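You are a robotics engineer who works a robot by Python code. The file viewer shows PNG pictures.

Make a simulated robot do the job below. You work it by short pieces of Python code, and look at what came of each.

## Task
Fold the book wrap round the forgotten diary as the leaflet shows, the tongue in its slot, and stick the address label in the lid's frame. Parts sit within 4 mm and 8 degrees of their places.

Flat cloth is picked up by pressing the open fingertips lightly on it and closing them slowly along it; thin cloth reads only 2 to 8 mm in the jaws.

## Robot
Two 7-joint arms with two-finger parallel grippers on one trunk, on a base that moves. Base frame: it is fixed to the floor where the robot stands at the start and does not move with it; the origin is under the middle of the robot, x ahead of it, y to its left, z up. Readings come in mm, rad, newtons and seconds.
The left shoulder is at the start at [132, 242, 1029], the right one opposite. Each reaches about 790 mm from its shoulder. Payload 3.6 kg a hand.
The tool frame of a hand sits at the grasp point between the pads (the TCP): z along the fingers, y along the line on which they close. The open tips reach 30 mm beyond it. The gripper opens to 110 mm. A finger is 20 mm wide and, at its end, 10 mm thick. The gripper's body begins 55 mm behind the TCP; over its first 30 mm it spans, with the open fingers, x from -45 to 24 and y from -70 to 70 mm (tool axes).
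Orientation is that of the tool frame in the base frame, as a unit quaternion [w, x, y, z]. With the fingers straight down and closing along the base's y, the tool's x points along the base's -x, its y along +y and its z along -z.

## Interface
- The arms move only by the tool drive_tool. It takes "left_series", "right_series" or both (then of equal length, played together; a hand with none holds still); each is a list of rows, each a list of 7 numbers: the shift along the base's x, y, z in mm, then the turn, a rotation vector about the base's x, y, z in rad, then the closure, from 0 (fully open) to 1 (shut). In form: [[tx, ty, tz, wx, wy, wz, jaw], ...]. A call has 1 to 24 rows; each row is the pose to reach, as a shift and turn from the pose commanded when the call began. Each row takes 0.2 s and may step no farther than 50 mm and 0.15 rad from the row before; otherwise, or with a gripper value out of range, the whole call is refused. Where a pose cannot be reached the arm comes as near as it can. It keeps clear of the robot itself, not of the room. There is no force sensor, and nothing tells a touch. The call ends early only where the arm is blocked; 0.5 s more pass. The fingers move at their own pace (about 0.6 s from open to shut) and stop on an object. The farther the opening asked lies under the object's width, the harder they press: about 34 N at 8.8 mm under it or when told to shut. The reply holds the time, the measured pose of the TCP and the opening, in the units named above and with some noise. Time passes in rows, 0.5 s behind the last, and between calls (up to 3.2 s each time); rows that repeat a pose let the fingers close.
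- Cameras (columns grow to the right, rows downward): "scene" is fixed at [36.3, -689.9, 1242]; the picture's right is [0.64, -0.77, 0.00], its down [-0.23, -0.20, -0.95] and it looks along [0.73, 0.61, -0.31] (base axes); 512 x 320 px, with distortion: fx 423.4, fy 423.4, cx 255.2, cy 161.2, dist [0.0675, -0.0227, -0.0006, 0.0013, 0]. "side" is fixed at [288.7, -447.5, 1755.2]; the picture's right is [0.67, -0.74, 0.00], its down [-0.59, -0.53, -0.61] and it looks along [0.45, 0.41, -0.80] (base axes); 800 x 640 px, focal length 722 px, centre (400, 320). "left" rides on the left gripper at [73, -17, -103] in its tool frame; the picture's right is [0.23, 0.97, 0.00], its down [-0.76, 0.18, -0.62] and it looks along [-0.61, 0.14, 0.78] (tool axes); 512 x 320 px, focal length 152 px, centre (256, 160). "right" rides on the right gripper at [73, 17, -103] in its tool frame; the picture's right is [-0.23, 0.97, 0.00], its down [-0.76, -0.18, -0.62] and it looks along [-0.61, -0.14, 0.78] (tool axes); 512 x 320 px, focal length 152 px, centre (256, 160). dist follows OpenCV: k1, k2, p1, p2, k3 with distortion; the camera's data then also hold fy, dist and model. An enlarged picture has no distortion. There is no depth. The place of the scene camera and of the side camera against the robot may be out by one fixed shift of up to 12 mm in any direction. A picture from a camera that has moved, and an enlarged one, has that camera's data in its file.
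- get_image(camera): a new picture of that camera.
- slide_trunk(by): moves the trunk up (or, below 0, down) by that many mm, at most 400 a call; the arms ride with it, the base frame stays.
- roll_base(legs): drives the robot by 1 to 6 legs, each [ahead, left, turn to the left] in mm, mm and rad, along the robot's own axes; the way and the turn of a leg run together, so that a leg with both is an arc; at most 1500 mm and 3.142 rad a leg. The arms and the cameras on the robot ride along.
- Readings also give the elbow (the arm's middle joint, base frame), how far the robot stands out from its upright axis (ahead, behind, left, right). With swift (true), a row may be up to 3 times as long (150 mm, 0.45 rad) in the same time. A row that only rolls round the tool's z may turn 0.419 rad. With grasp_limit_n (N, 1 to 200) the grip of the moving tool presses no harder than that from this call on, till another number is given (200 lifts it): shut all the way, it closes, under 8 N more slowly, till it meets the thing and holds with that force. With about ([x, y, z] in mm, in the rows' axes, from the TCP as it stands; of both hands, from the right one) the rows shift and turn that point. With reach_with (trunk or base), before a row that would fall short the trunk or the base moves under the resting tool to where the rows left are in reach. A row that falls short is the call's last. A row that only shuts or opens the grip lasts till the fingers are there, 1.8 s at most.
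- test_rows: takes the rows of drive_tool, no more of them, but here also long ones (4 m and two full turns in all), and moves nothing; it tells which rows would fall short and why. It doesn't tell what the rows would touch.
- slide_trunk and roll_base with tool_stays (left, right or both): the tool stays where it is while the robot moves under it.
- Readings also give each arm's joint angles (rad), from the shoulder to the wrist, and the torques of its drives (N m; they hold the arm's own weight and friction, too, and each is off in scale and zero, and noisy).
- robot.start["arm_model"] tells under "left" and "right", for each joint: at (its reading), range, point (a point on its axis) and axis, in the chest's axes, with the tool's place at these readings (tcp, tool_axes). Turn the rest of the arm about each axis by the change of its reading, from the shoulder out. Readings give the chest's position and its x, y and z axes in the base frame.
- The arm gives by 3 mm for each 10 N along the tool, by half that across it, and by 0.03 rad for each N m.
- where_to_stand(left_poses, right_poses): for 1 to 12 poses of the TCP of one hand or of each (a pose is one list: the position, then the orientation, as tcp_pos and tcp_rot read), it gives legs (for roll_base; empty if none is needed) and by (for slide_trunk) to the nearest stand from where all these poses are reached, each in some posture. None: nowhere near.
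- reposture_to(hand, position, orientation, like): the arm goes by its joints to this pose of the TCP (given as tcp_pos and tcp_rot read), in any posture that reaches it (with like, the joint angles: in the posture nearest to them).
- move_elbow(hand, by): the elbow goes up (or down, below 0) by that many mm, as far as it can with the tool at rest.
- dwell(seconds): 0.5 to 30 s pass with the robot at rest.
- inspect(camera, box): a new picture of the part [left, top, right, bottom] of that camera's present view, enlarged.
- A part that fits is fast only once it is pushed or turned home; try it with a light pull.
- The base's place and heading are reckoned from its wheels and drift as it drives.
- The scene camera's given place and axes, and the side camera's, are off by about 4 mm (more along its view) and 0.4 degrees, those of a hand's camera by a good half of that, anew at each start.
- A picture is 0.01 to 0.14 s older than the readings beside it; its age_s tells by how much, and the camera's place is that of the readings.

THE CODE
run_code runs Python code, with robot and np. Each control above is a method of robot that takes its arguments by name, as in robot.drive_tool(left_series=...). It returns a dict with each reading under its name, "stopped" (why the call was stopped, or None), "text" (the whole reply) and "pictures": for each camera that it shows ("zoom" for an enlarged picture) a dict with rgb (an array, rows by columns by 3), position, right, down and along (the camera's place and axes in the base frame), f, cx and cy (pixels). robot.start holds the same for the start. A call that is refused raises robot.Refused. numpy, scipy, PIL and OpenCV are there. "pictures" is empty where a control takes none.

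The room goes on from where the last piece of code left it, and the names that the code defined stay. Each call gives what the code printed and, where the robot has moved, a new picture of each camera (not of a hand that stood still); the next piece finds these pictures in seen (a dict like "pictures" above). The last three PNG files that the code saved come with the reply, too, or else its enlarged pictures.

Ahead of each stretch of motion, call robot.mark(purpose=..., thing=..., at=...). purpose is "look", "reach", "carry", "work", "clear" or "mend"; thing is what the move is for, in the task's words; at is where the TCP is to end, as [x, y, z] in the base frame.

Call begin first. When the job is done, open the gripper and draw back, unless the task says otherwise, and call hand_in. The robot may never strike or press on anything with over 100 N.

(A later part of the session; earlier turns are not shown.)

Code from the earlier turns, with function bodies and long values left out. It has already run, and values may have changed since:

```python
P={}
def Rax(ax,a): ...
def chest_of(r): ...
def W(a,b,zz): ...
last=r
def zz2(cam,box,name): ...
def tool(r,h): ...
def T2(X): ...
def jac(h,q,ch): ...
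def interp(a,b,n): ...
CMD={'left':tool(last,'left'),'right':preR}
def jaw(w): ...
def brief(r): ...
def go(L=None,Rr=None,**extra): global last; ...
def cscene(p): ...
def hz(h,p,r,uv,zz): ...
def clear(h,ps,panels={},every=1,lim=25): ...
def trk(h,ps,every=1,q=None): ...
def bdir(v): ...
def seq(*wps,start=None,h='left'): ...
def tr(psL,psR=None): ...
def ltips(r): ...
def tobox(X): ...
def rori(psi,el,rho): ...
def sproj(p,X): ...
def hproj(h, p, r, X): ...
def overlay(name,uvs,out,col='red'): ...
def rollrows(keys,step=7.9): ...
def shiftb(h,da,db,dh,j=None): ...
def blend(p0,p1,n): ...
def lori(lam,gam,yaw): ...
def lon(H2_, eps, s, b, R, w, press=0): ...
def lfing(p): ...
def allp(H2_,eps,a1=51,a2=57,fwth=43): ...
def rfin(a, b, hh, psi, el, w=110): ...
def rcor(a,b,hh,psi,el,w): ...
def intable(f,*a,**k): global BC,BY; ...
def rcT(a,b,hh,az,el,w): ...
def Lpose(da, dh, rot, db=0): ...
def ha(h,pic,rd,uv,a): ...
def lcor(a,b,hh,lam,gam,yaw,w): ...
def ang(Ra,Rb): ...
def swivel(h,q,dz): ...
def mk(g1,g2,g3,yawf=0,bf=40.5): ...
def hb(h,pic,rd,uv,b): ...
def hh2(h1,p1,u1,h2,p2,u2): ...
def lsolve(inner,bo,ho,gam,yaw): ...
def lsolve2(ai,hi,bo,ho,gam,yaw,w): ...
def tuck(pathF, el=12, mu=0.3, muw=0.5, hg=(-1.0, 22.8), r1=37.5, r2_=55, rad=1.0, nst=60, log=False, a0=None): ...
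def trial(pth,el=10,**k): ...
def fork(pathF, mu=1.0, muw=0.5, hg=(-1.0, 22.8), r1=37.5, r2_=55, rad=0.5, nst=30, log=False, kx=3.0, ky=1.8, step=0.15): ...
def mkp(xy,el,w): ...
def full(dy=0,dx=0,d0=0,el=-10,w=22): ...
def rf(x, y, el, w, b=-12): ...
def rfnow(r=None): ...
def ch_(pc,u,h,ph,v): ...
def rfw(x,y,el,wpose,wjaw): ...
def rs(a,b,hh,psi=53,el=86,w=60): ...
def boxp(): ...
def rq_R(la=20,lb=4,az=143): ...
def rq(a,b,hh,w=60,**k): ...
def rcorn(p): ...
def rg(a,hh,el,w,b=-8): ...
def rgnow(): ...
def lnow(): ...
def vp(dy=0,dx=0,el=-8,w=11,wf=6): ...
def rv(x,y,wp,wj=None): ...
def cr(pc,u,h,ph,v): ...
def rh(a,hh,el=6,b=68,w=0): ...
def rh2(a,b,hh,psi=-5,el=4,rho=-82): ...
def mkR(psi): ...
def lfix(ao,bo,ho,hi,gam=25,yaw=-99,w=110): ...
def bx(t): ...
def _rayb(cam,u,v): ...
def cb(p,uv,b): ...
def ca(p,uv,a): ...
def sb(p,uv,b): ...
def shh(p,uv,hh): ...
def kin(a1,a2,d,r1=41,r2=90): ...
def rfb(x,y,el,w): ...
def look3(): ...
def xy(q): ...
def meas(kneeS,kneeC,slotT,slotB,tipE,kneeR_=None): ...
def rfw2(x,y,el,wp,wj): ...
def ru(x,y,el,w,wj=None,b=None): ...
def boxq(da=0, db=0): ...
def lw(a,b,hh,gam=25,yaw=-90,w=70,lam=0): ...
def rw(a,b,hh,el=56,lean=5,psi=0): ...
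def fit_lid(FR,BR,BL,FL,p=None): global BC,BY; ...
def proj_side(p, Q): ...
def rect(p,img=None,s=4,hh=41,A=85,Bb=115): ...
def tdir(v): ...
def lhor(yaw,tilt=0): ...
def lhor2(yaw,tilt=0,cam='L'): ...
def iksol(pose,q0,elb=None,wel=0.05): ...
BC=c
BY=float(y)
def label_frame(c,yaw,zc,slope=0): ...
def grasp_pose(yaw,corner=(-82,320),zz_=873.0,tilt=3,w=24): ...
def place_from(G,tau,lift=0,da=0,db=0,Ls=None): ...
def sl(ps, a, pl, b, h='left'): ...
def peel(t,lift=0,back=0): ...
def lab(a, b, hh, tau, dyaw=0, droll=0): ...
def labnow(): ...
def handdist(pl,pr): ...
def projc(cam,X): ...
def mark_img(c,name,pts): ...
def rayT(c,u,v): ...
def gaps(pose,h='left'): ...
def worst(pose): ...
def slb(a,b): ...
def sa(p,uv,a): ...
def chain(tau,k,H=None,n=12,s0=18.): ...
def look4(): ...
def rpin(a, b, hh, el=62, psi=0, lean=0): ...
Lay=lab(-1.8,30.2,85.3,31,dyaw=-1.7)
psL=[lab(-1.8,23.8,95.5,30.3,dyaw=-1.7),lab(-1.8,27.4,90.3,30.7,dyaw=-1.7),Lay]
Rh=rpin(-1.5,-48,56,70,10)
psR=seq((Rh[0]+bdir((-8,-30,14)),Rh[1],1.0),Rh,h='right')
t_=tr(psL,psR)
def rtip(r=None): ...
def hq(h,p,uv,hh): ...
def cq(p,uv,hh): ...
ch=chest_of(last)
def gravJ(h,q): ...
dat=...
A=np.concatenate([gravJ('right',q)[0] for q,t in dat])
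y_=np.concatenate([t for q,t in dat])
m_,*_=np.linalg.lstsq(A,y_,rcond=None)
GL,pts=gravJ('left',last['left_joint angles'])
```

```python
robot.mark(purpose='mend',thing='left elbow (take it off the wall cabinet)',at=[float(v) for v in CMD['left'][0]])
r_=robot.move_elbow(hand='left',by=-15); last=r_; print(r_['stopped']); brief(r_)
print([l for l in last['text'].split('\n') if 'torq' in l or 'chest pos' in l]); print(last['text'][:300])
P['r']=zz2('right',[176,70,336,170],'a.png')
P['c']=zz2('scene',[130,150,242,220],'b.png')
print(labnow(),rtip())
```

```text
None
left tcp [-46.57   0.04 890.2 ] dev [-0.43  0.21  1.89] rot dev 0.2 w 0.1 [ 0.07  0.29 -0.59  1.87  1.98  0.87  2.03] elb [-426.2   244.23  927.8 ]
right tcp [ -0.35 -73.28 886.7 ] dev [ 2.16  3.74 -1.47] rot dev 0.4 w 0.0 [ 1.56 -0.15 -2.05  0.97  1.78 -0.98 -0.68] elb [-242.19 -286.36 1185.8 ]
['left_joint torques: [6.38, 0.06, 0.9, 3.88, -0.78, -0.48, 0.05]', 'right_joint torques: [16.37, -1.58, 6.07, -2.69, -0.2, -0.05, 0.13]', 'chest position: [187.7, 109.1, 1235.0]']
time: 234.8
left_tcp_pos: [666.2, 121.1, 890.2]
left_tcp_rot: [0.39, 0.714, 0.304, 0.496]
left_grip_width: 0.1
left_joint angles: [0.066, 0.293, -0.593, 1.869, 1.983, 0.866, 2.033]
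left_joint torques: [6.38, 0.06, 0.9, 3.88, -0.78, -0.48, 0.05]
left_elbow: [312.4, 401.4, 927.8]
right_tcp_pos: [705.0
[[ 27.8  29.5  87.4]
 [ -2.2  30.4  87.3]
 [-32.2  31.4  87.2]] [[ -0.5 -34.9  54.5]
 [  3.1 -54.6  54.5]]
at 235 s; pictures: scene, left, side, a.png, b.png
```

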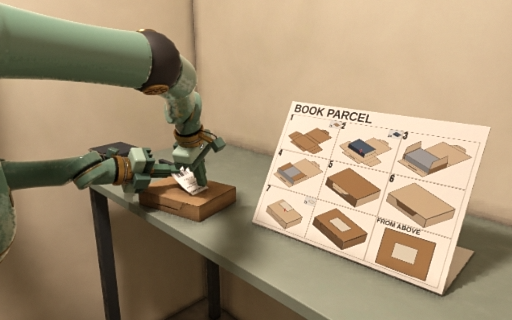

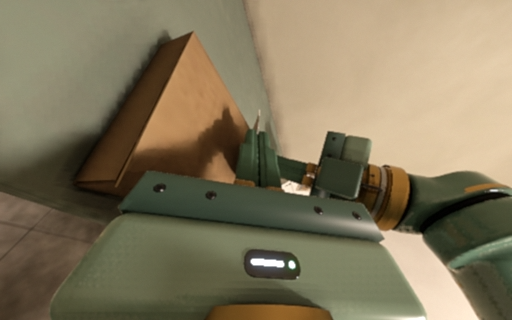

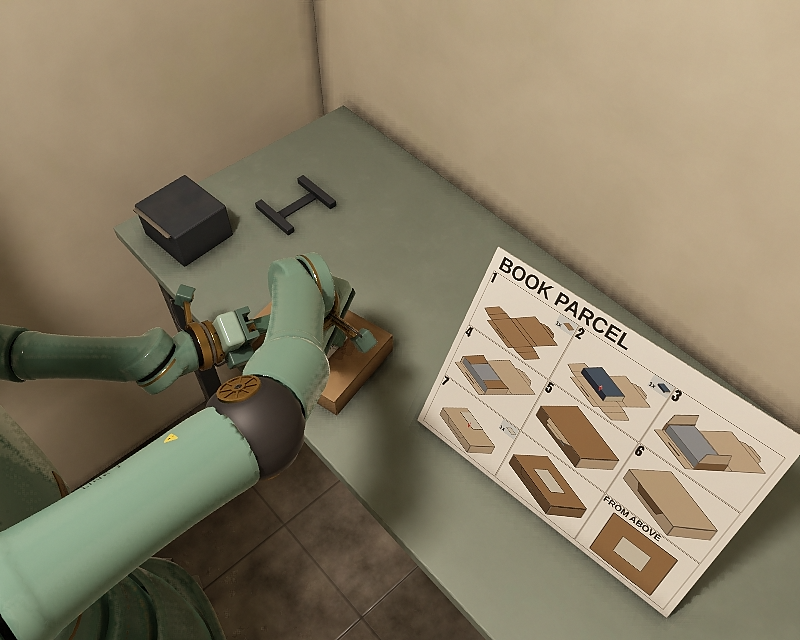

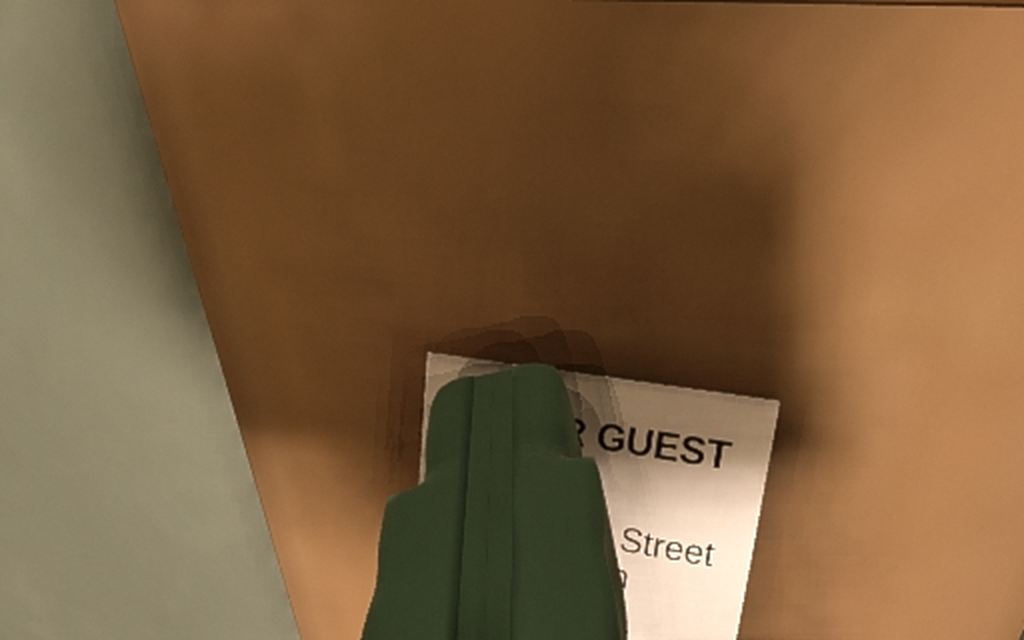

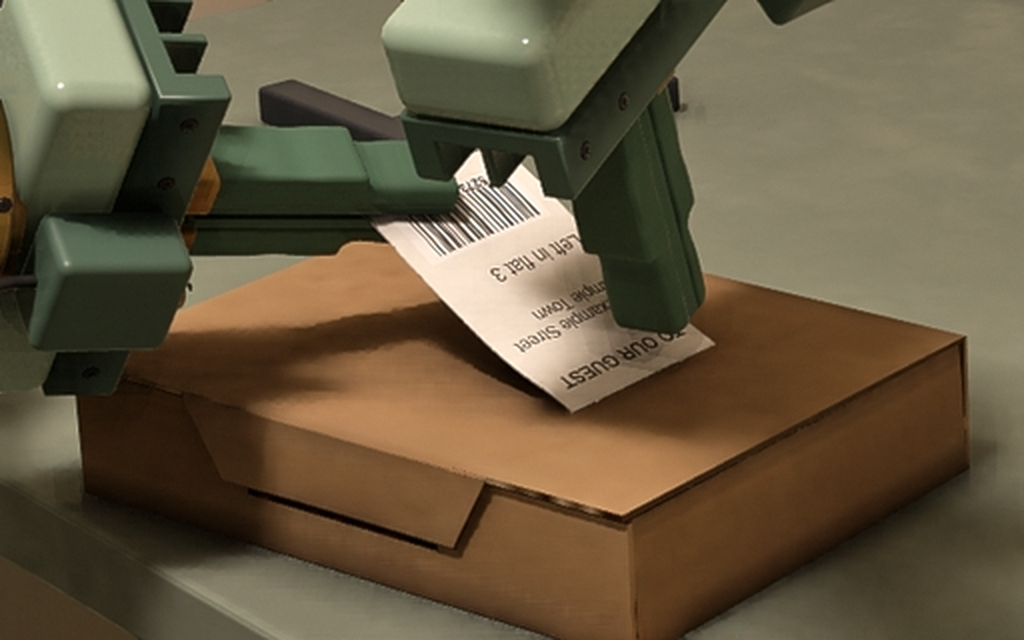

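```python
print('R cam far corners',hq('right',P['r'],(428,351),41.6),hq('right',P['r'],(780,401),41.6),'back edge',hq('right',P['r'],(115,3),41),hq('right',P['r'],(302,638),41),'right edge',hq('right',P['r'],(1020,6),41))
print('scene far corners',cq(P['c'],(714,344),41.6),cq(P['c'],(573,413),41.6),'lid FR',cq(P['c'],(627,517),41),'BR',cq(P['c'],(965,336),41))
ch=chest_of(last)
# left hand's way out after letting go
Lc=(*CMD['left'],1.0); zt=Lc[1][:,2]
outs=[(Lc[0],Lc[1],jaw(12)),(Lc[0]-zt*18+bdir((0,4,0)),Lc[1],jaw(12)),(Lc[0]-zt*45+bdir((0,10,4)),Lc[1],jaw(12)),(Lc[0]-zt*70+bdir((0,40,15)),Lc[1],jaw(30)),(Lc[0]-zt*80+bdir((0,80,25)),Lc[1],jaw(50))]
q=trk('left',outs); print([gaps(p) for p in outs[:3]]); print(tr(outs,None))
```

```text
R cam far corners [ 28.3 -44.2  41.6] [-31.4 -43.   41.6] back edge [ 72.8 -96.5  41. ] [72.7 40.1 41. ] right edge [-51.3 -97.7  41. ]
scene far corners [ 30.1 -43.8  41.6] [-29.  -43.3  41.6] lid FR [-72.1 -98.2  41. ] BR [ 73.7 -98.6  41. ]
l 0 err 0.0 [ 0.07  0.29 -0.59  1.86  1.99  0.87  2.03] elb [-425.76  242.9   928.45] wr [-229.54   30.04  927.8 ]
l 1 err 0.0 [ 0.02  0.31 -0.59  1.93  1.97  0.89  2.02] elb [-441.02  252.39  929.74] wr [-247.81   36.8   931.57]
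l 2 err 0.0 [-0.07  0.34 -0.59  2.04  1.94  0.92  1.99] elb [-463.6   266.65  933.71] wr [-275.22   46.94  941.14]
l 3 err 0.0 [-0.2   0.44 -0.55  2.19  1.94  0.94  2.  ] elb [-490.55  303.15  949.81] wr [-306.11   80.13  957.35]
l 4 err 0.0 [-0.32  0.57 -0.48  2.3   1.95  0.93  2.07] elb [-507.97  344.78  975.9 ] wr [-324.78  120.7   969.42]
[{'f+': 41.2, 'f-': 22.4, 'body': 5.6, 'cam': 73.0, 'table': 35.3}, {'f+': 44.9, 'f-': 26.1, 'body': 20.4, 'cam': 86.2, 'table': 41.6}, {'f+': 54.6, 'f-': 35.7, 'body': 49.4, 'cam': 112.3, 'table': 64.2}]
every row is in reach
at 235 s; pictures: scene, side
```

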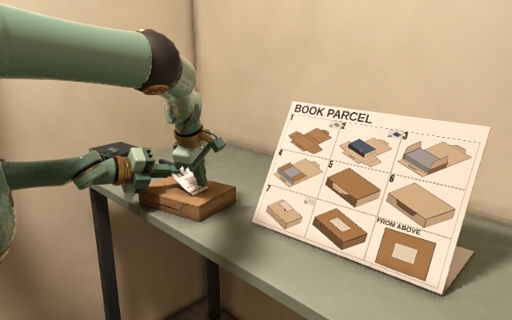

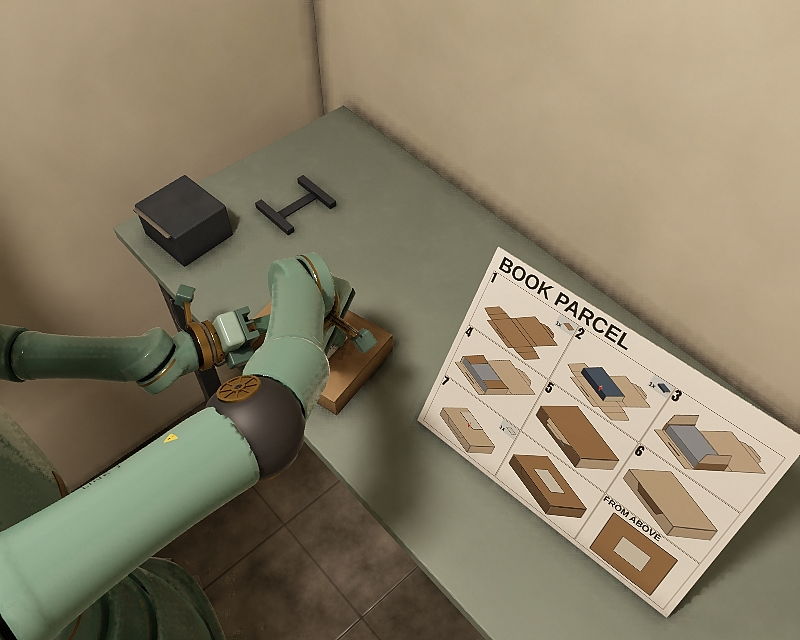

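```python
psR=[rpin(-2.5,-48.5,46,70,10),rpin(-2.5,-48.5,39.5,70,10)]
t_=tr(None,psR); assert t_.startswith('every row'),t_
robot.mark(purpose='work',thing='address label (press its free end on the lid)',at=[float(v) for v in psR[-1][0]])
go(None,psR)
print([l for l in last['text'].split('\n') if 'torq' in l])
P['r']=zz2('right',[196,85,316,160],'a.png')
P['c']=zz2('scene',[150,155,230,205],'b.png')
print(labnow(),rtip())
```

```text
left tcp [-46.17  -1.03 888.3 ] dev [-0.02 -0.86 -0.01] rot dev 0.2 w 0.1 [ 0.07  0.29 -0.59  1.86  1.98  0.86  2.04] elb [-427.09  243.13  930.6 ]
right tcp [ -0.92 -72.53 872.3 ] dev [2.45 5.2  0.63] rot dev 0.6 w 0.0 [ 1.52 -0.16 -2.05  0.94  1.76 -0.96 -0.7 ] elb [-245.65 -283.89 1175.8 ]
['left_joint torques: [7.55, -0.09, 2.07, 4.29, -1.04, -0.44, 0.09]', 'right_joint torques: [12.83, -0.95, 4.17, -2.77, -0.3, -0.48, 0.1]']
[[ 28.   28.4  85.5]
 [ -2.   29.3  85.4]
 [-32.   30.3  85.3]] [[ -0.9 -33.9  40.2]
 [  2.6 -53.6  40. ]]
at 236 s; pictures: scene, right, side, a.png, b.png
```

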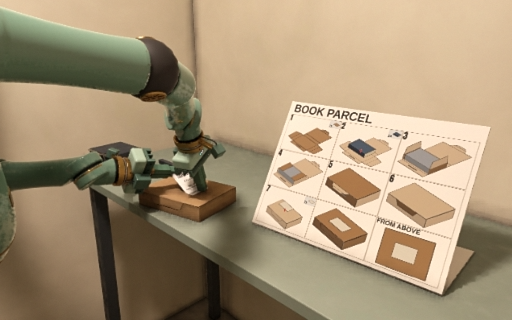

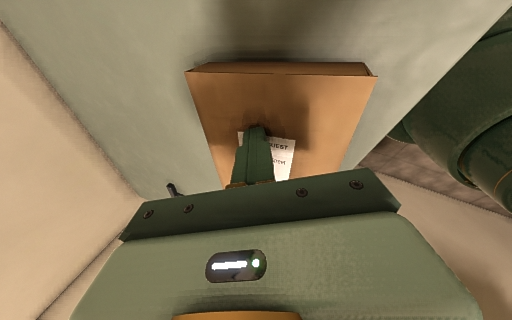

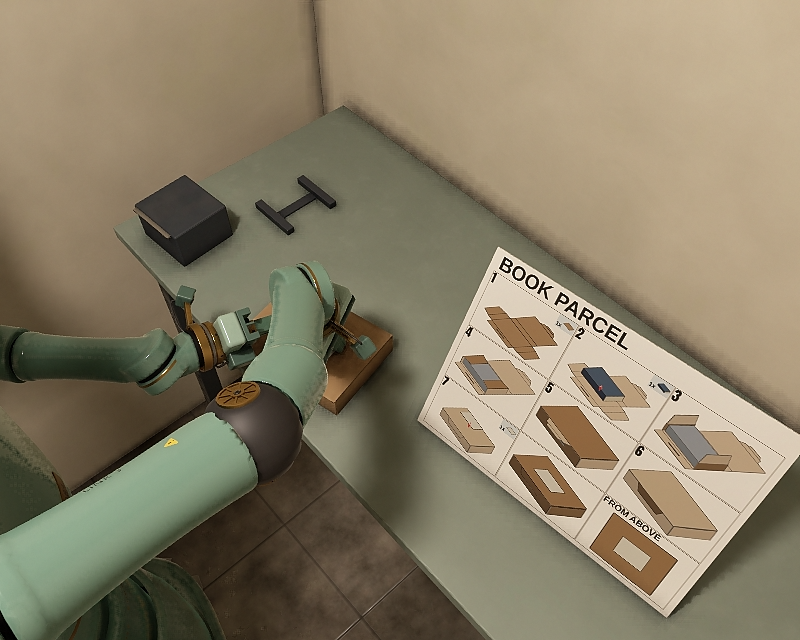

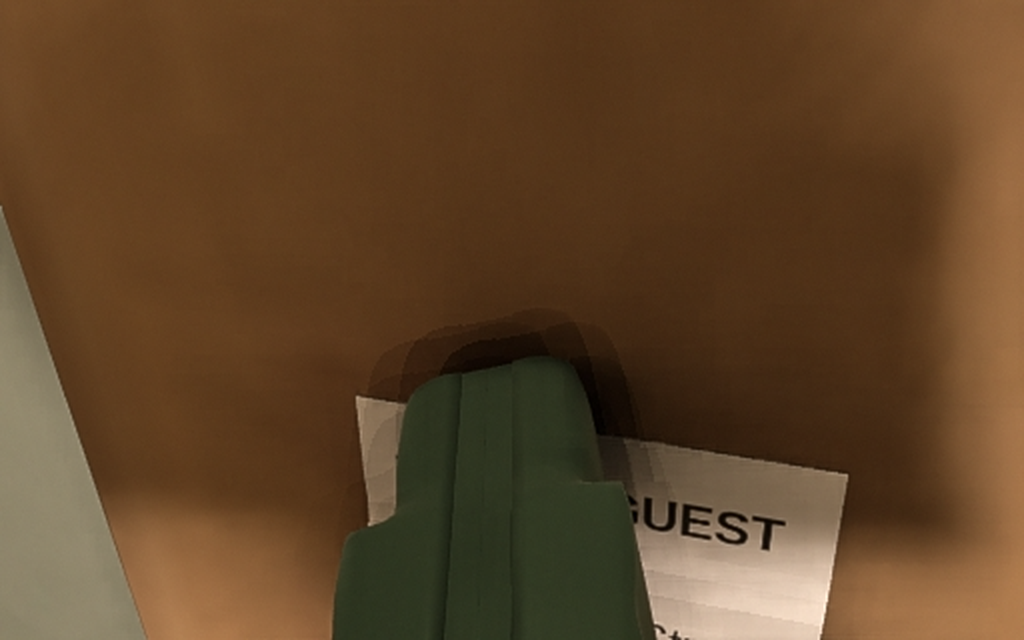

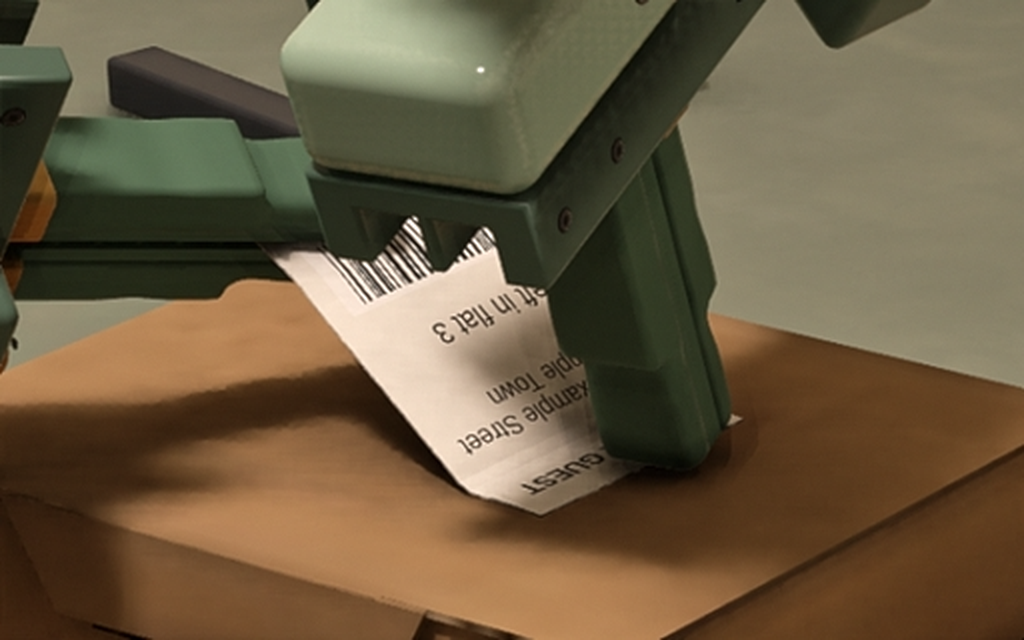

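```python
print('R cam far corners',hq('right',P['r'],(356,396),41.6),hq('right',P['r'],(848,474),41.6),'back edge',hq('right',P['r'],(2,208),41),hq('right',P['r'],(147,638),41))
print('scene far corners',cq(P['c'],(743,420),41.6),cq(P['c'],(541,515),41.6),'kink',cq(P['c'],(470,494),41.6))
p_=zz2('right',[176,55,392,190],'a.png'); P['r2']=p_
def yawout(d,rise,w,about=(0,0,-170)):
    piv=Lc[0]+Lc[1]@np.array(about,float); Rr=Rax([0,0,1.],d)
    return (piv+Rr@(Lc[0]-piv)+np.array([0,0,rise]),Rr@Lc[1],jaw(w))
outs=[yawout(0,0,14),yawout(5,4,14),yawout(11,10,14),yawout(19,22,14),yawout(27,32,20),yawout(35,40,30),yawout(43,45,40),yawout(51,48,50)]
q=trk('left',outs); print([gaps(p) for p in outs[:5]]); print(tr(outs,None))
for p_ in outs[:4]: print(np.round(tobox(np.array([p_[0]+p_[1]@np.array([x,-7,zz_]) for x,zz_ in ((-10,32),(-10,0))])),1).tolist())
print([handdist(outs[-1],rpin(0,b_,41,70,10)) for b_ in (-44,0,40)])
```

```text
R cam far corners [ 28.2 -44.5  41.6] [-31.3 -43.5  41.6] back edge [ 73.1 -64.   41. ] [72.9  7.3 41. ]
scene far corners [ 28.7 -44.3  41.6] [-30.  -42.5  41.6] kink [-29.4 -24.1  41.6]
l 0 err 0.0 [ 0.07  0.29 -0.59  1.86  1.98  0.86  2.04] elb [-426.1   242.58  930.27] wr [-229.55   30.04  927.79]
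l 1 err 0.0 [ 0.06  0.26 -0.56  1.87  1.93  0.93  2.02] elb [-432.95  234.52  927.98] wr [-229.75   28.34  931.79]
l 2 err 0.0 [ 0.04  0.22 -0.52  1.88  1.86  1.01  1.99] elb [-440.76  224.19  925.64] wr [-229.79   26.29  937.79]
l 3 err 0.0 [ 0.01  0.16 -0.47  1.92  1.77  1.12  1.94] elb [-450.4   208.84  923.21] wr [-229.52   23.58  949.79]
l 4 err 0.0 [-0.    0.09 -0.42  1.94  1.67  1.22  1.89] elb [-459.56  191.67  921.74] wr [-228.88   20.93  959.79]
l 5 err 0.0 [-0.02  0.02 -0.37  1.96  1.56  1.31  1.86] elb [-467.97  173.37  921.44] wr [-227.87   18.39  967.79]
l 6 err 0.0 [-0.03 -0.04 -0.33  1.97  1.44  1.39  1.84] elb [-475.53  154.83  922.39] wr [-226.52   16.02  972.79]
l 7 err 0.0 [-0.04 -0.11 -0.28  1.97  1.32  1.47  1.84] elb [-482.15  136.28  924.56] wr [-224.85   13.86  975.79]
[{'f+': 42.1, 'f-': 21.5, 'body': 5.6, 'cam': 73.0, 'table': 35.3}, {'f+': 46.1, 'f-': 25.5, 'body': 7.7, 'cam': 81.3, 'table': 39.3}, {'f+': 52.1, 'f-': 31.5, 'body': 9.9, 'cam': 92.5, 'table': 45.3}, {'f+': 64.1, 'f-': 43.5, 'body': 18.1, 'cam': 110.6, 'table': 57.3}, {'f+': 76.6, 'f-': 53.0, 'body': 31.6, 'cam': 127.1, 'table': 67.4}]
every row is in reach
[[-5.6, 20.0, 71.0], [-34.5, 31.9, 77.6]]
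[[0.7, 35.9, 75.0], [-29.2, 45.2, 81.6]]
[[6.3, 55.5, 81.0], [-24.4, 61.7, 87.6]]
[[10.5, 82.5, 93.0], [-20.7, 84.3, 99.6]]
[88.4, 50.8, 16.4]
at 236 s; pictures: scene, side, a.png
```

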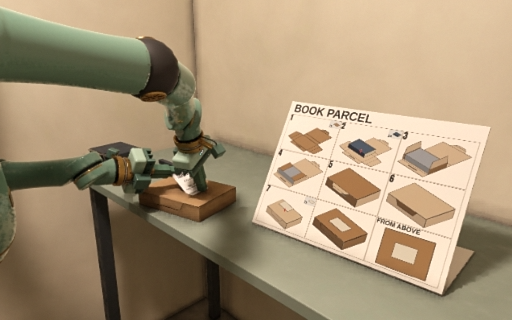

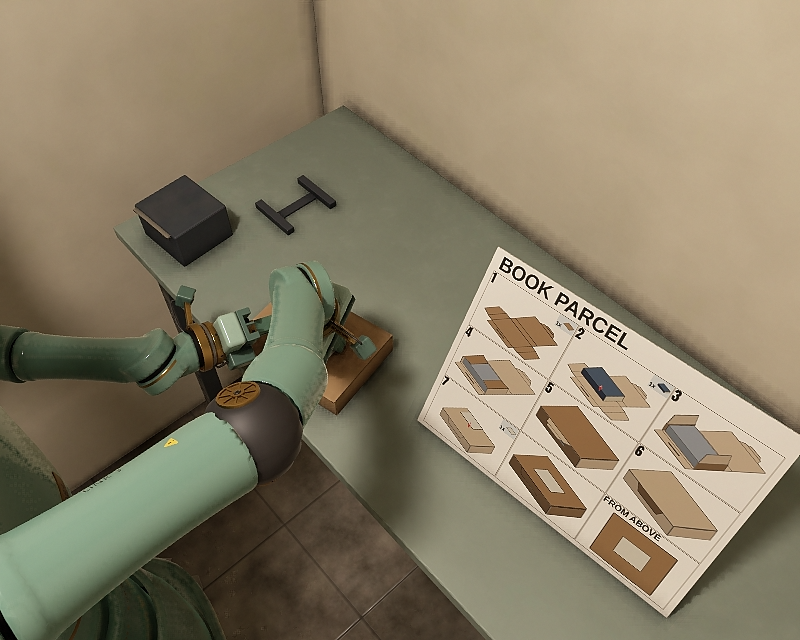

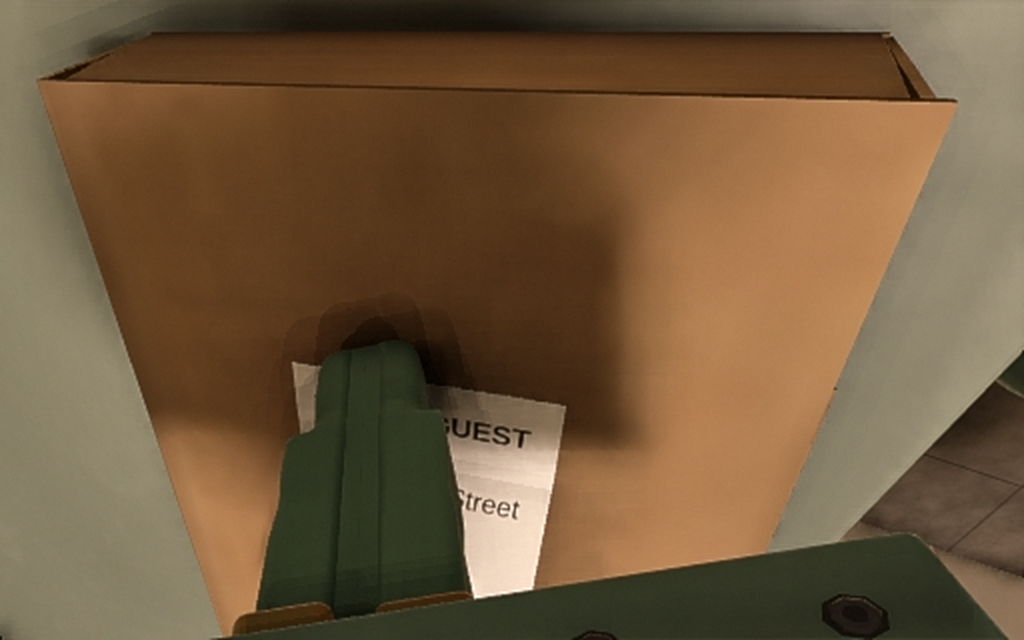

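```python
o3=yawout(19,22,14); Rend=yawout(58,0,0)[1]; Lend=(W(-128,222,972),Rend,0.0)
psL=[yawout(0,0,14),yawout(5,4,14),yawout(11,10,14),o3]
N=6
for i,(p,R) in enumerate(interp(o3,Lend,N)):
    s_=(i+1)/N; psL.append((p+np.array([0,0,14*np.sin(np.pi*s_)]),R,o3[2]*(1-s_)))
q=trk('left',psL); clear('left',psL[3:],boxq(),lim=35); t_=tr(psL,None); print(t_)
print([handdist(p,(*CMD['right'],1.0)) for p in psL],[handdist(psL[-1],rpin(0,b_,41,70,10)) for b_ in (-44,0,40)])
```

```text
l 0 err 0.0 [ 0.07  0.29 -0.59  1.86  1.98  0.86  2.04] elb [-426.1   242.58  930.27] wr [-229.55   30.04  927.79]
l 1 err 0.0 [ 0.06  0.26 -0.56  1.87  1.93  0.93  2.02] elb [-432.95  234.52  927.98] wr [-229.75   28.34  931.79]
l 2 err 0.0 [ 0.04  0.22 -0.52  1.88  1.86  1.01  1.99] elb [-440.76  224.19  925.64] wr [-229.79   26.29  937.79]
l 3 err 0.0 [ 0.01  0.16 -0.47  1.92  1.77  1.12  1.94] elb [-450.4   208.84  923.21] wr [-229.52   23.58  949.79]
l 4 err 0.0 [-0.04  0.12 -0.42  2.01  1.71  1.22  1.87] elb [-466.85  203.22  922.82] wr [-238.44   30.92  967.07]
l 5 err 0.0 [-0.08  0.09 -0.37  2.08  1.64  1.29  1.8 ] elb [-481.2   195.52  923.05] wr [-245.07   38.92  982.48]
l 6 err 0.0 [-0.11  0.05 -0.32  2.14  1.58  1.36  1.76] elb [-493.29  186.98  923.82] wr [-249.48   47.84  994.64]
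l 7 err 0.0 [-0.14  0.01 -0.26  2.18  1.51  1.42  1.73] elb [-503.05  178.73  924.93] wr [-251.82   57.93 1003.04]
l 8 err 0.0 [-0.16 -0.02 -0.21  2.21  1.46  1.46  1.71] elb [-510.45  171.34  926.12] wr [-252.21   69.4  1008.2 ]
l 9 err 0.0 [-0.17 -0.05 -0.14  2.24  1.41  1.51  1.7 ] elb [-515.26  164.79  927.14] wr [-250.82   82.48 1011.48]
0 [-46.28  54.72 910.31] body/box 19
1 [-59.9   82.6  927.59] 
2 [-73.52 110.48 943.  ] 
3 [-87.14 138.36 955.15] 
4 [-100.76  166.24  963.56] 
5 [-114.38  194.12  968.72] 
6 [-128.  222.  972.] 
every row is in reach
[33.4, 35.0, 40.9, 54.6, 79.6, 102.8, 121.0, 135.7, 145.3, 149.6] [147.9, 113.5, 82.3]
at 236 s; pictures: scene, side
```

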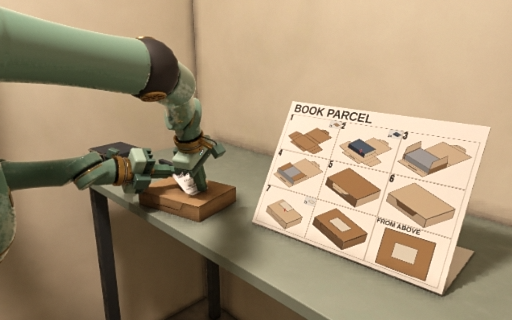

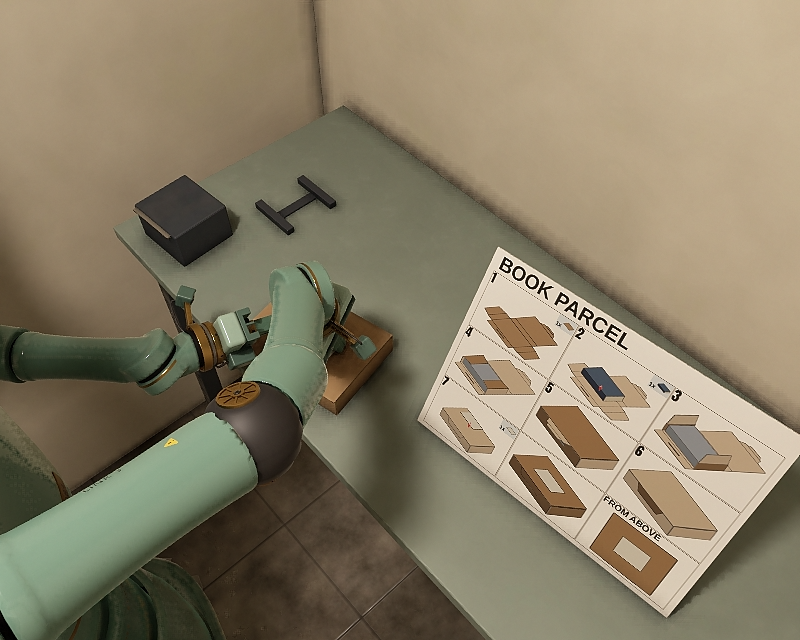

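```python
assert t_.startswith('every row')
robot.mark(purpose='clear',thing='address label (let go of its held end)',at=[float(v) for v in psL[-1][0]])
go(psL,None)
print([l for l in last['text'].split('\n') if 'torq' in l])
P['r']=zz2('right',[176,55,392,190],'a.png')
P['c']=zz2('scene',[130,155,242,225],'b.png')
print(rtip())
```

```text
left tcp [-128.02  222.51  969.7 ] dev [-0.02  0.51 -2.3 ] rot dev 0.3 w 109.6 [-0.18 -0.04 -0.15  2.25  1.41  1.52  1.7 ] elb [-512.16  168.32  922.1 ]
right tcp [ -0.82 -72.62 872.  ] dev [2.56 5.11 0.33] rot dev 0.6 w 0.0 [ 1.53 -0.16 -2.05  0.94  1.76 -0.96 -0.7 ] elb [-244.47 -284.58 1173.1 ]
['left_joint torques: [3.93, -1.59, -1.03, 3.67, -0.93, -0.69, 0.0]', 'right_joint torques: [13.76, -0.92, 4.38, -2.21, -0.17, -0.32, 0.13]']
[[ -0.9 -34.1  39.9]
 [  2.7 -53.8  39.7]]
at 239 s; pictures: scene, left, side, a.png, b.png
```

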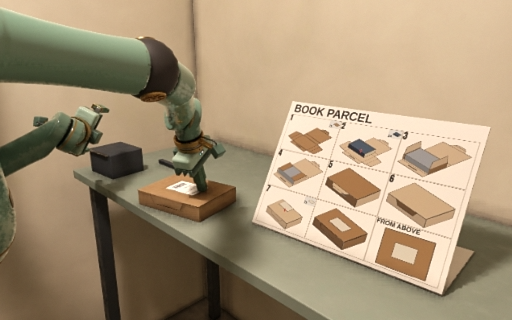

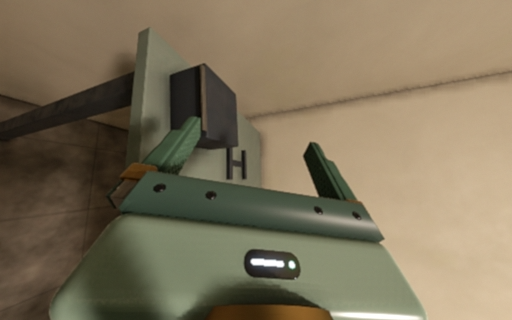

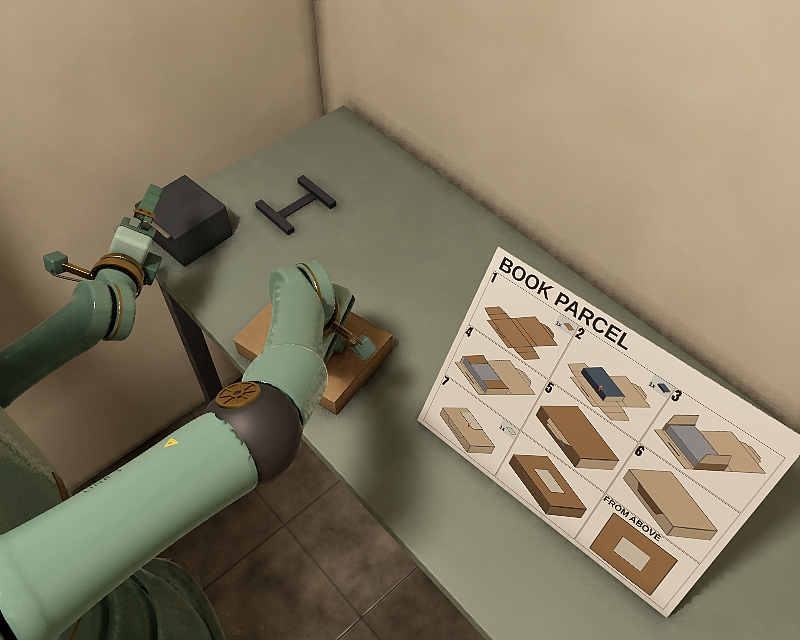

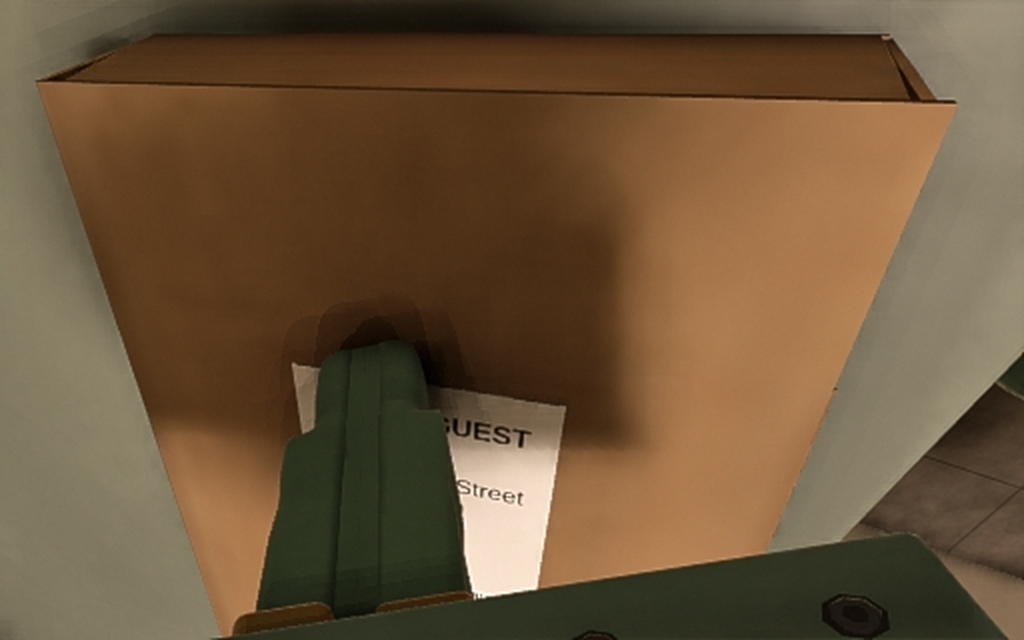

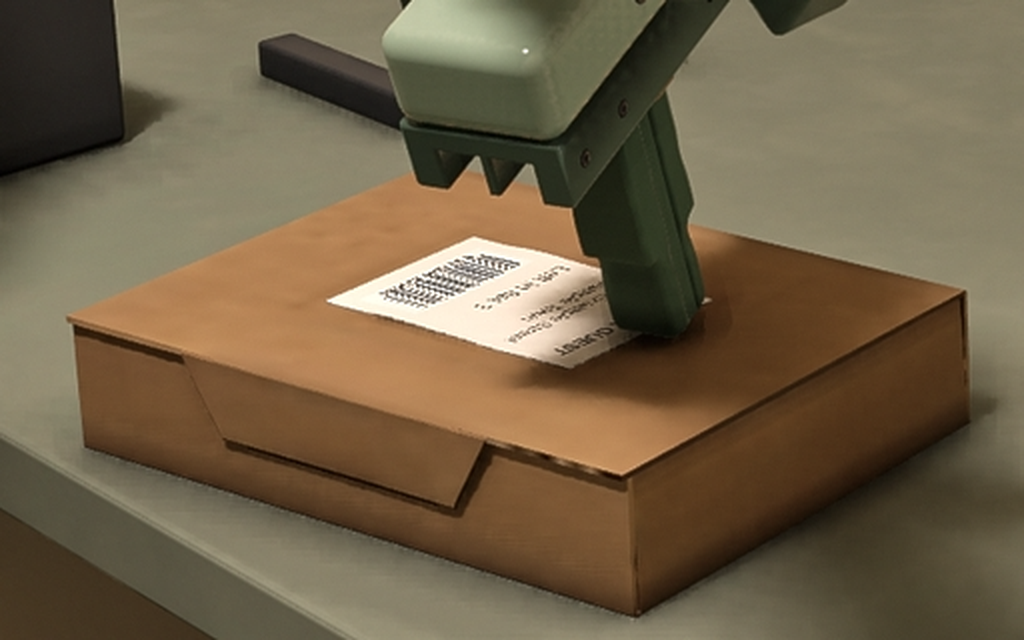

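```python
print('scene corners',[cq(P['c'],u,41.6).tolist() for u in ((326,302),(473,236),(572,368),(712,300))])
psR=[rpin(-2.5,-44,38.4,70,10),rpin(-2.5,-35,38.4,70,10),rpin(-2.5,-26,38.4,70,10)]
t_=tr(None,psR+[rpin(-2.5,b_,38.4,70,10) for b_ in (-10,6,22,38)]); print(t_); assert t_.startswith('every row')
robot.mark(purpose='work',thing='address label (rub it down)',at=[float(v) for v in rpin(-2.5,38,38.4,70,10)[0]])
go(None,psR)
print([l for l in last['text'].split('\n') if 'right_joint torq' in l])
P['r']=zz2('right',[176,55,392,190],'a.png')
P['c']=zz2('scene',[130,155,242,225],'b.png')
print(rtip())
```

```text
scene corners [[-30.0, 45.6, 41.6], [30.7, 46.2, 41.6], [-29.6, -43.4, 41.6], [28.6, -44.2, 41.6]]
every row is in reach
left tcp [-127.14  222.7   972.  ] dev [0.86 0.7  0.  ] rot dev 0.3 w 109.6 [-0.17 -0.04 -0.15  2.24  1.41  1.52  1.7 ] elb [-513.98  168.44  923.8 ]
right tcp [ -5.83 -53.42 870.4 ] dev [ 2.62  2.39 -0.17] rot dev 0.2 w 0.0 [ 1.52 -0.21 -2.05  0.91  1.75 -0.98 -0.66] elb [-245.51 -271.02 1171.5 ]
['right_joint torques: [11.86, -3.2, 5.28, -0.67, 0.3, 0.27, 0.12]']
[[ -1.2 -14.5  38.2]
 [  2.3 -34.2  38.2]]
at 240 s; pictures: scene, right, side, a.png, b.png
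```

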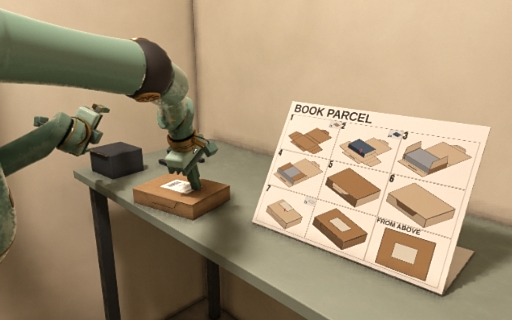

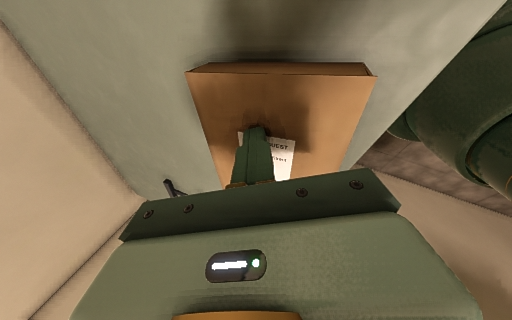

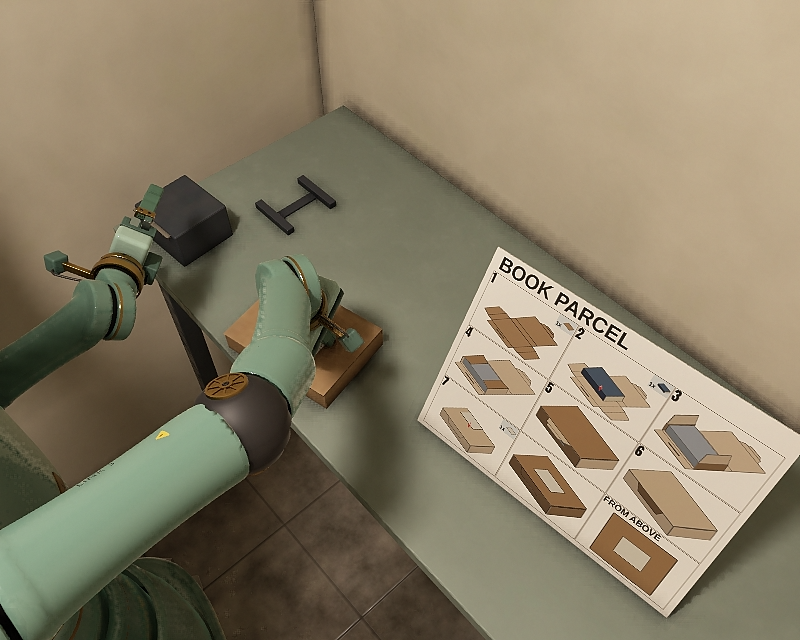

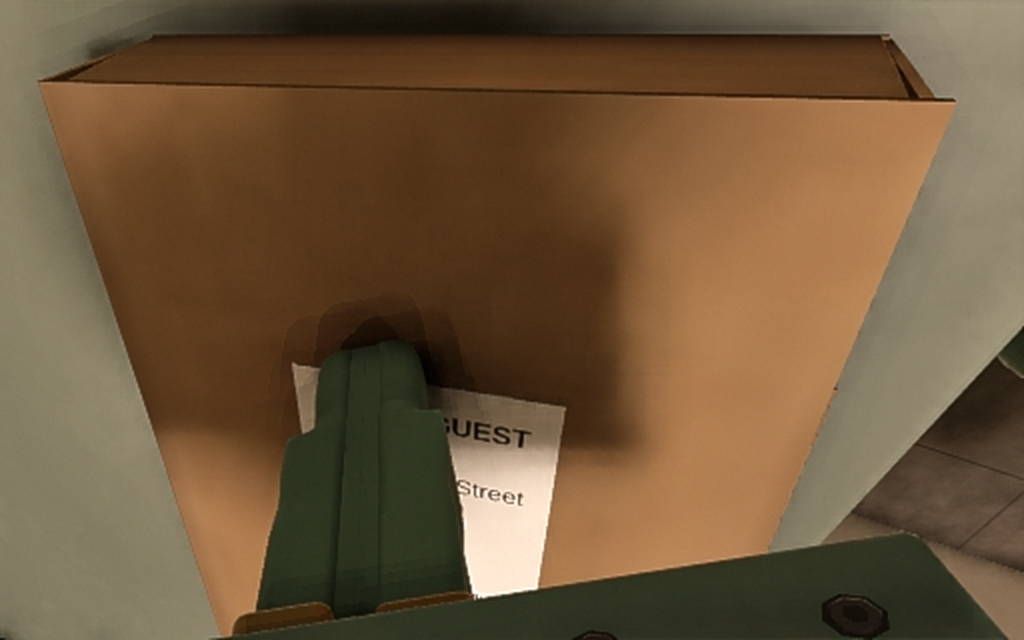

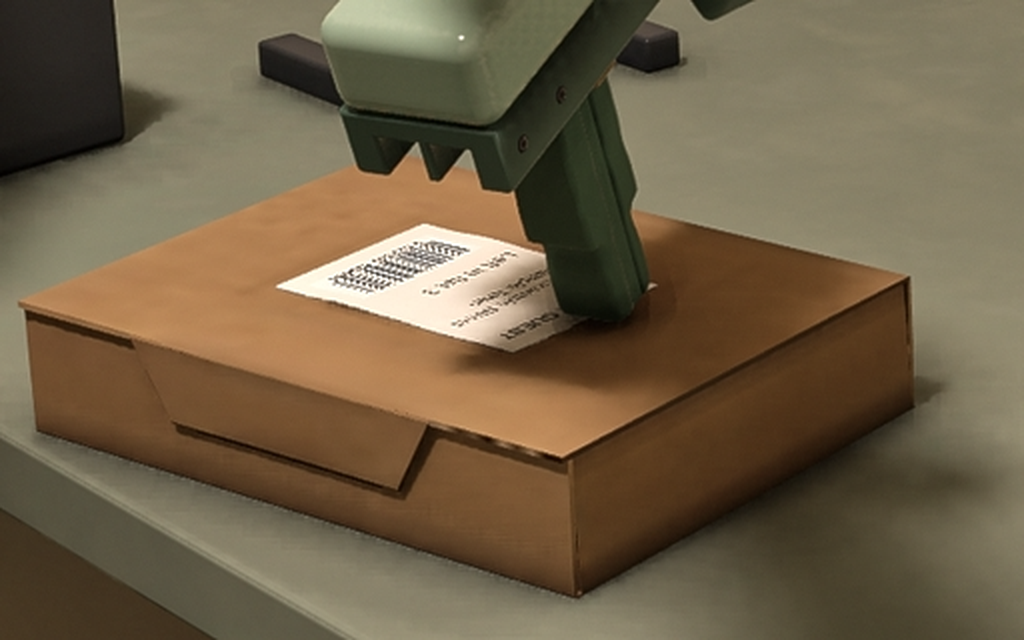

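```python
T3=[cq(P['c'],u,39.8) for u in ((19,303),(561,457),(909,274))]; print(T3)
th=np.radians(BY); BC=BC+19.6*np.array([-np.sin(th),np.cos(th)])
print([cq(P['c'],u,39.8).tolist() for u in ((19,303),(561,457),(909,274))],rtip())
psR=[rpin(-2.0,-46,45,70,10)]
bs=[-38,-20,-2,16,34]
for k,b_ in enumerate(bs):
    if k: psR+=[rpin(-2.0,bs[k-1]+1,45,70,10)]
    psR+=[rpin(-2.0,b_,44,70,10),rpin(-2.0,b_,36.3,70,10),rpin(-2.0,b_,36.3,70,10)]
psR+=[rpin(-2.0,bs[-1],47,70,10)]
print(len(psR),tr(None,psR)); q=trk('right',psR,every=5); print(handdist((*CMD['left'],0.0),psR[-1]))
```

```text
[array([-73.3, 120.9,  39.8]), array([-72.3, -76.5,  39.8]), array([ 77.7, -76. ,  39.8])]
[[-73.3, 101.3, 39.8], [-72.3, -96.1, 39.8], [77.7, -95.6, 39.8]] [[ -1.2 -34.1  38.2]
 [  2.3 -53.8  38.2]]
21 every row is in reach
r 0 err 0.0 [ 1.54 -0.2  -2.05  0.95  1.74 -0.98 -0.64] elb [-245.17 -275.88 1176.23] wr [ -67.7   -81.5  1055.75]
r 5 err 0.0 [ 1.52 -0.26 -2.05  0.9   1.75 -0.99 -0.62] elb [-248.26 -254.72 1172.47] wr [ -73.57  -56.17 1054.75]
r 10 err 0.0 [ 1.49 -0.32 -2.05  0.83  1.75 -0.99 -0.62] elb [-253.26 -236.79 1163.99] wr [ -77.62  -38.63 1047.05]
r 15 err 0.0 [ 1.47 -0.37 -2.05  0.77  1.76 -1.01 -0.62] elb [-257.89 -220.65 1160.71] wr [ -81.67  -21.09 1047.05]
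r 20 err 0.0 [ 1.39 -0.38 -1.84  0.75  1.59 -1.15 -0.59] elb [-263.87 -214.23 1145.37] wr [ -85.73   -3.56 1057.75]
71.3
at 240 s; pictures: scene, side
```

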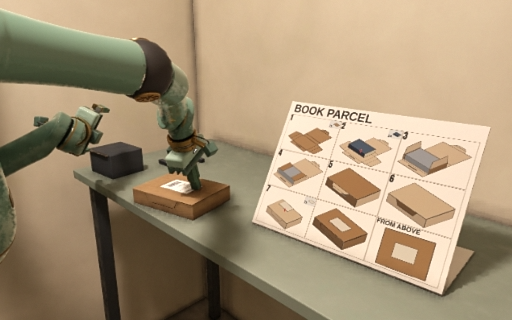

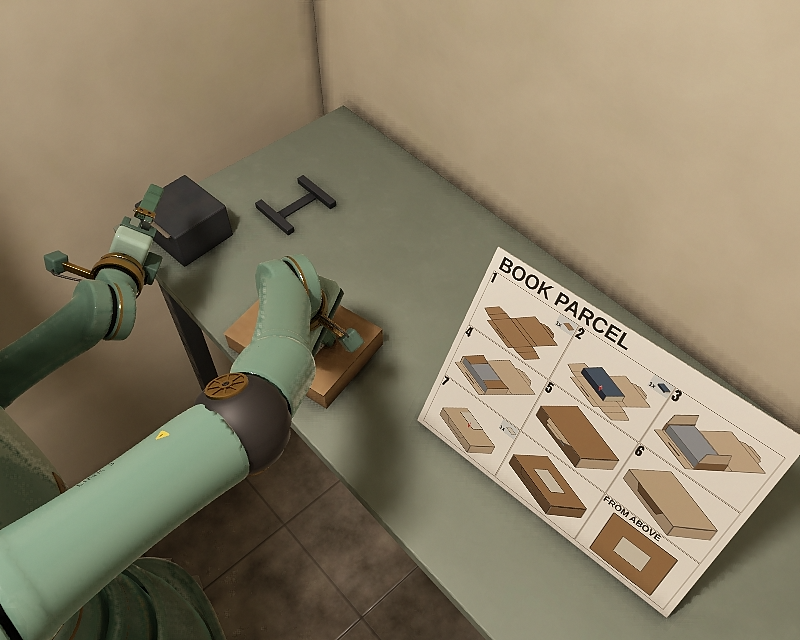

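```python
t_=tr(None,psR); assert t_.startswith('every row'),t_
robot.mark(purpose='work',thing='address label (press it down from end to end)',at=[float(v) for v in psR[-2][0]])
go(None,psR[:-1])
print([l for l in last['text'].split('\n') if 'right_joint torq' in l])
P['r']=zz2('right',[176,30,392,165],'a.png')
P['c']=zz2('scene',[125,155,237,225],'b.png')
print(rtip())
```

```text
left tcp [-128.26  222.89  971.2 ] dev [-0.26  0.89 -0.8 ] rot dev 0.3 w 109.6 [-0.18 -0.04 -0.15  2.24  1.41  1.52  1.71] elb [-515.47  169.3   928.6 ]
right tcp [-24.26  26.46 872.6 ] dev [1.63 4.6  4.13] rot dev 0.3 w 0.0 [ 1.31 -0.41 -1.72  0.67  1.48 -1.19 -0.64] elb [-269.87 -207.5  1133.3 ]
['right_joint torques: [9.3, -1.81, 2.37, -1.27, -0.05, -0.54, 0.11]']
[[-1.2 48.1 40.5]
 [ 2.4 28.4 40.4]]
at 244 s; pictures: scene, right, side, a.png, b.png
```

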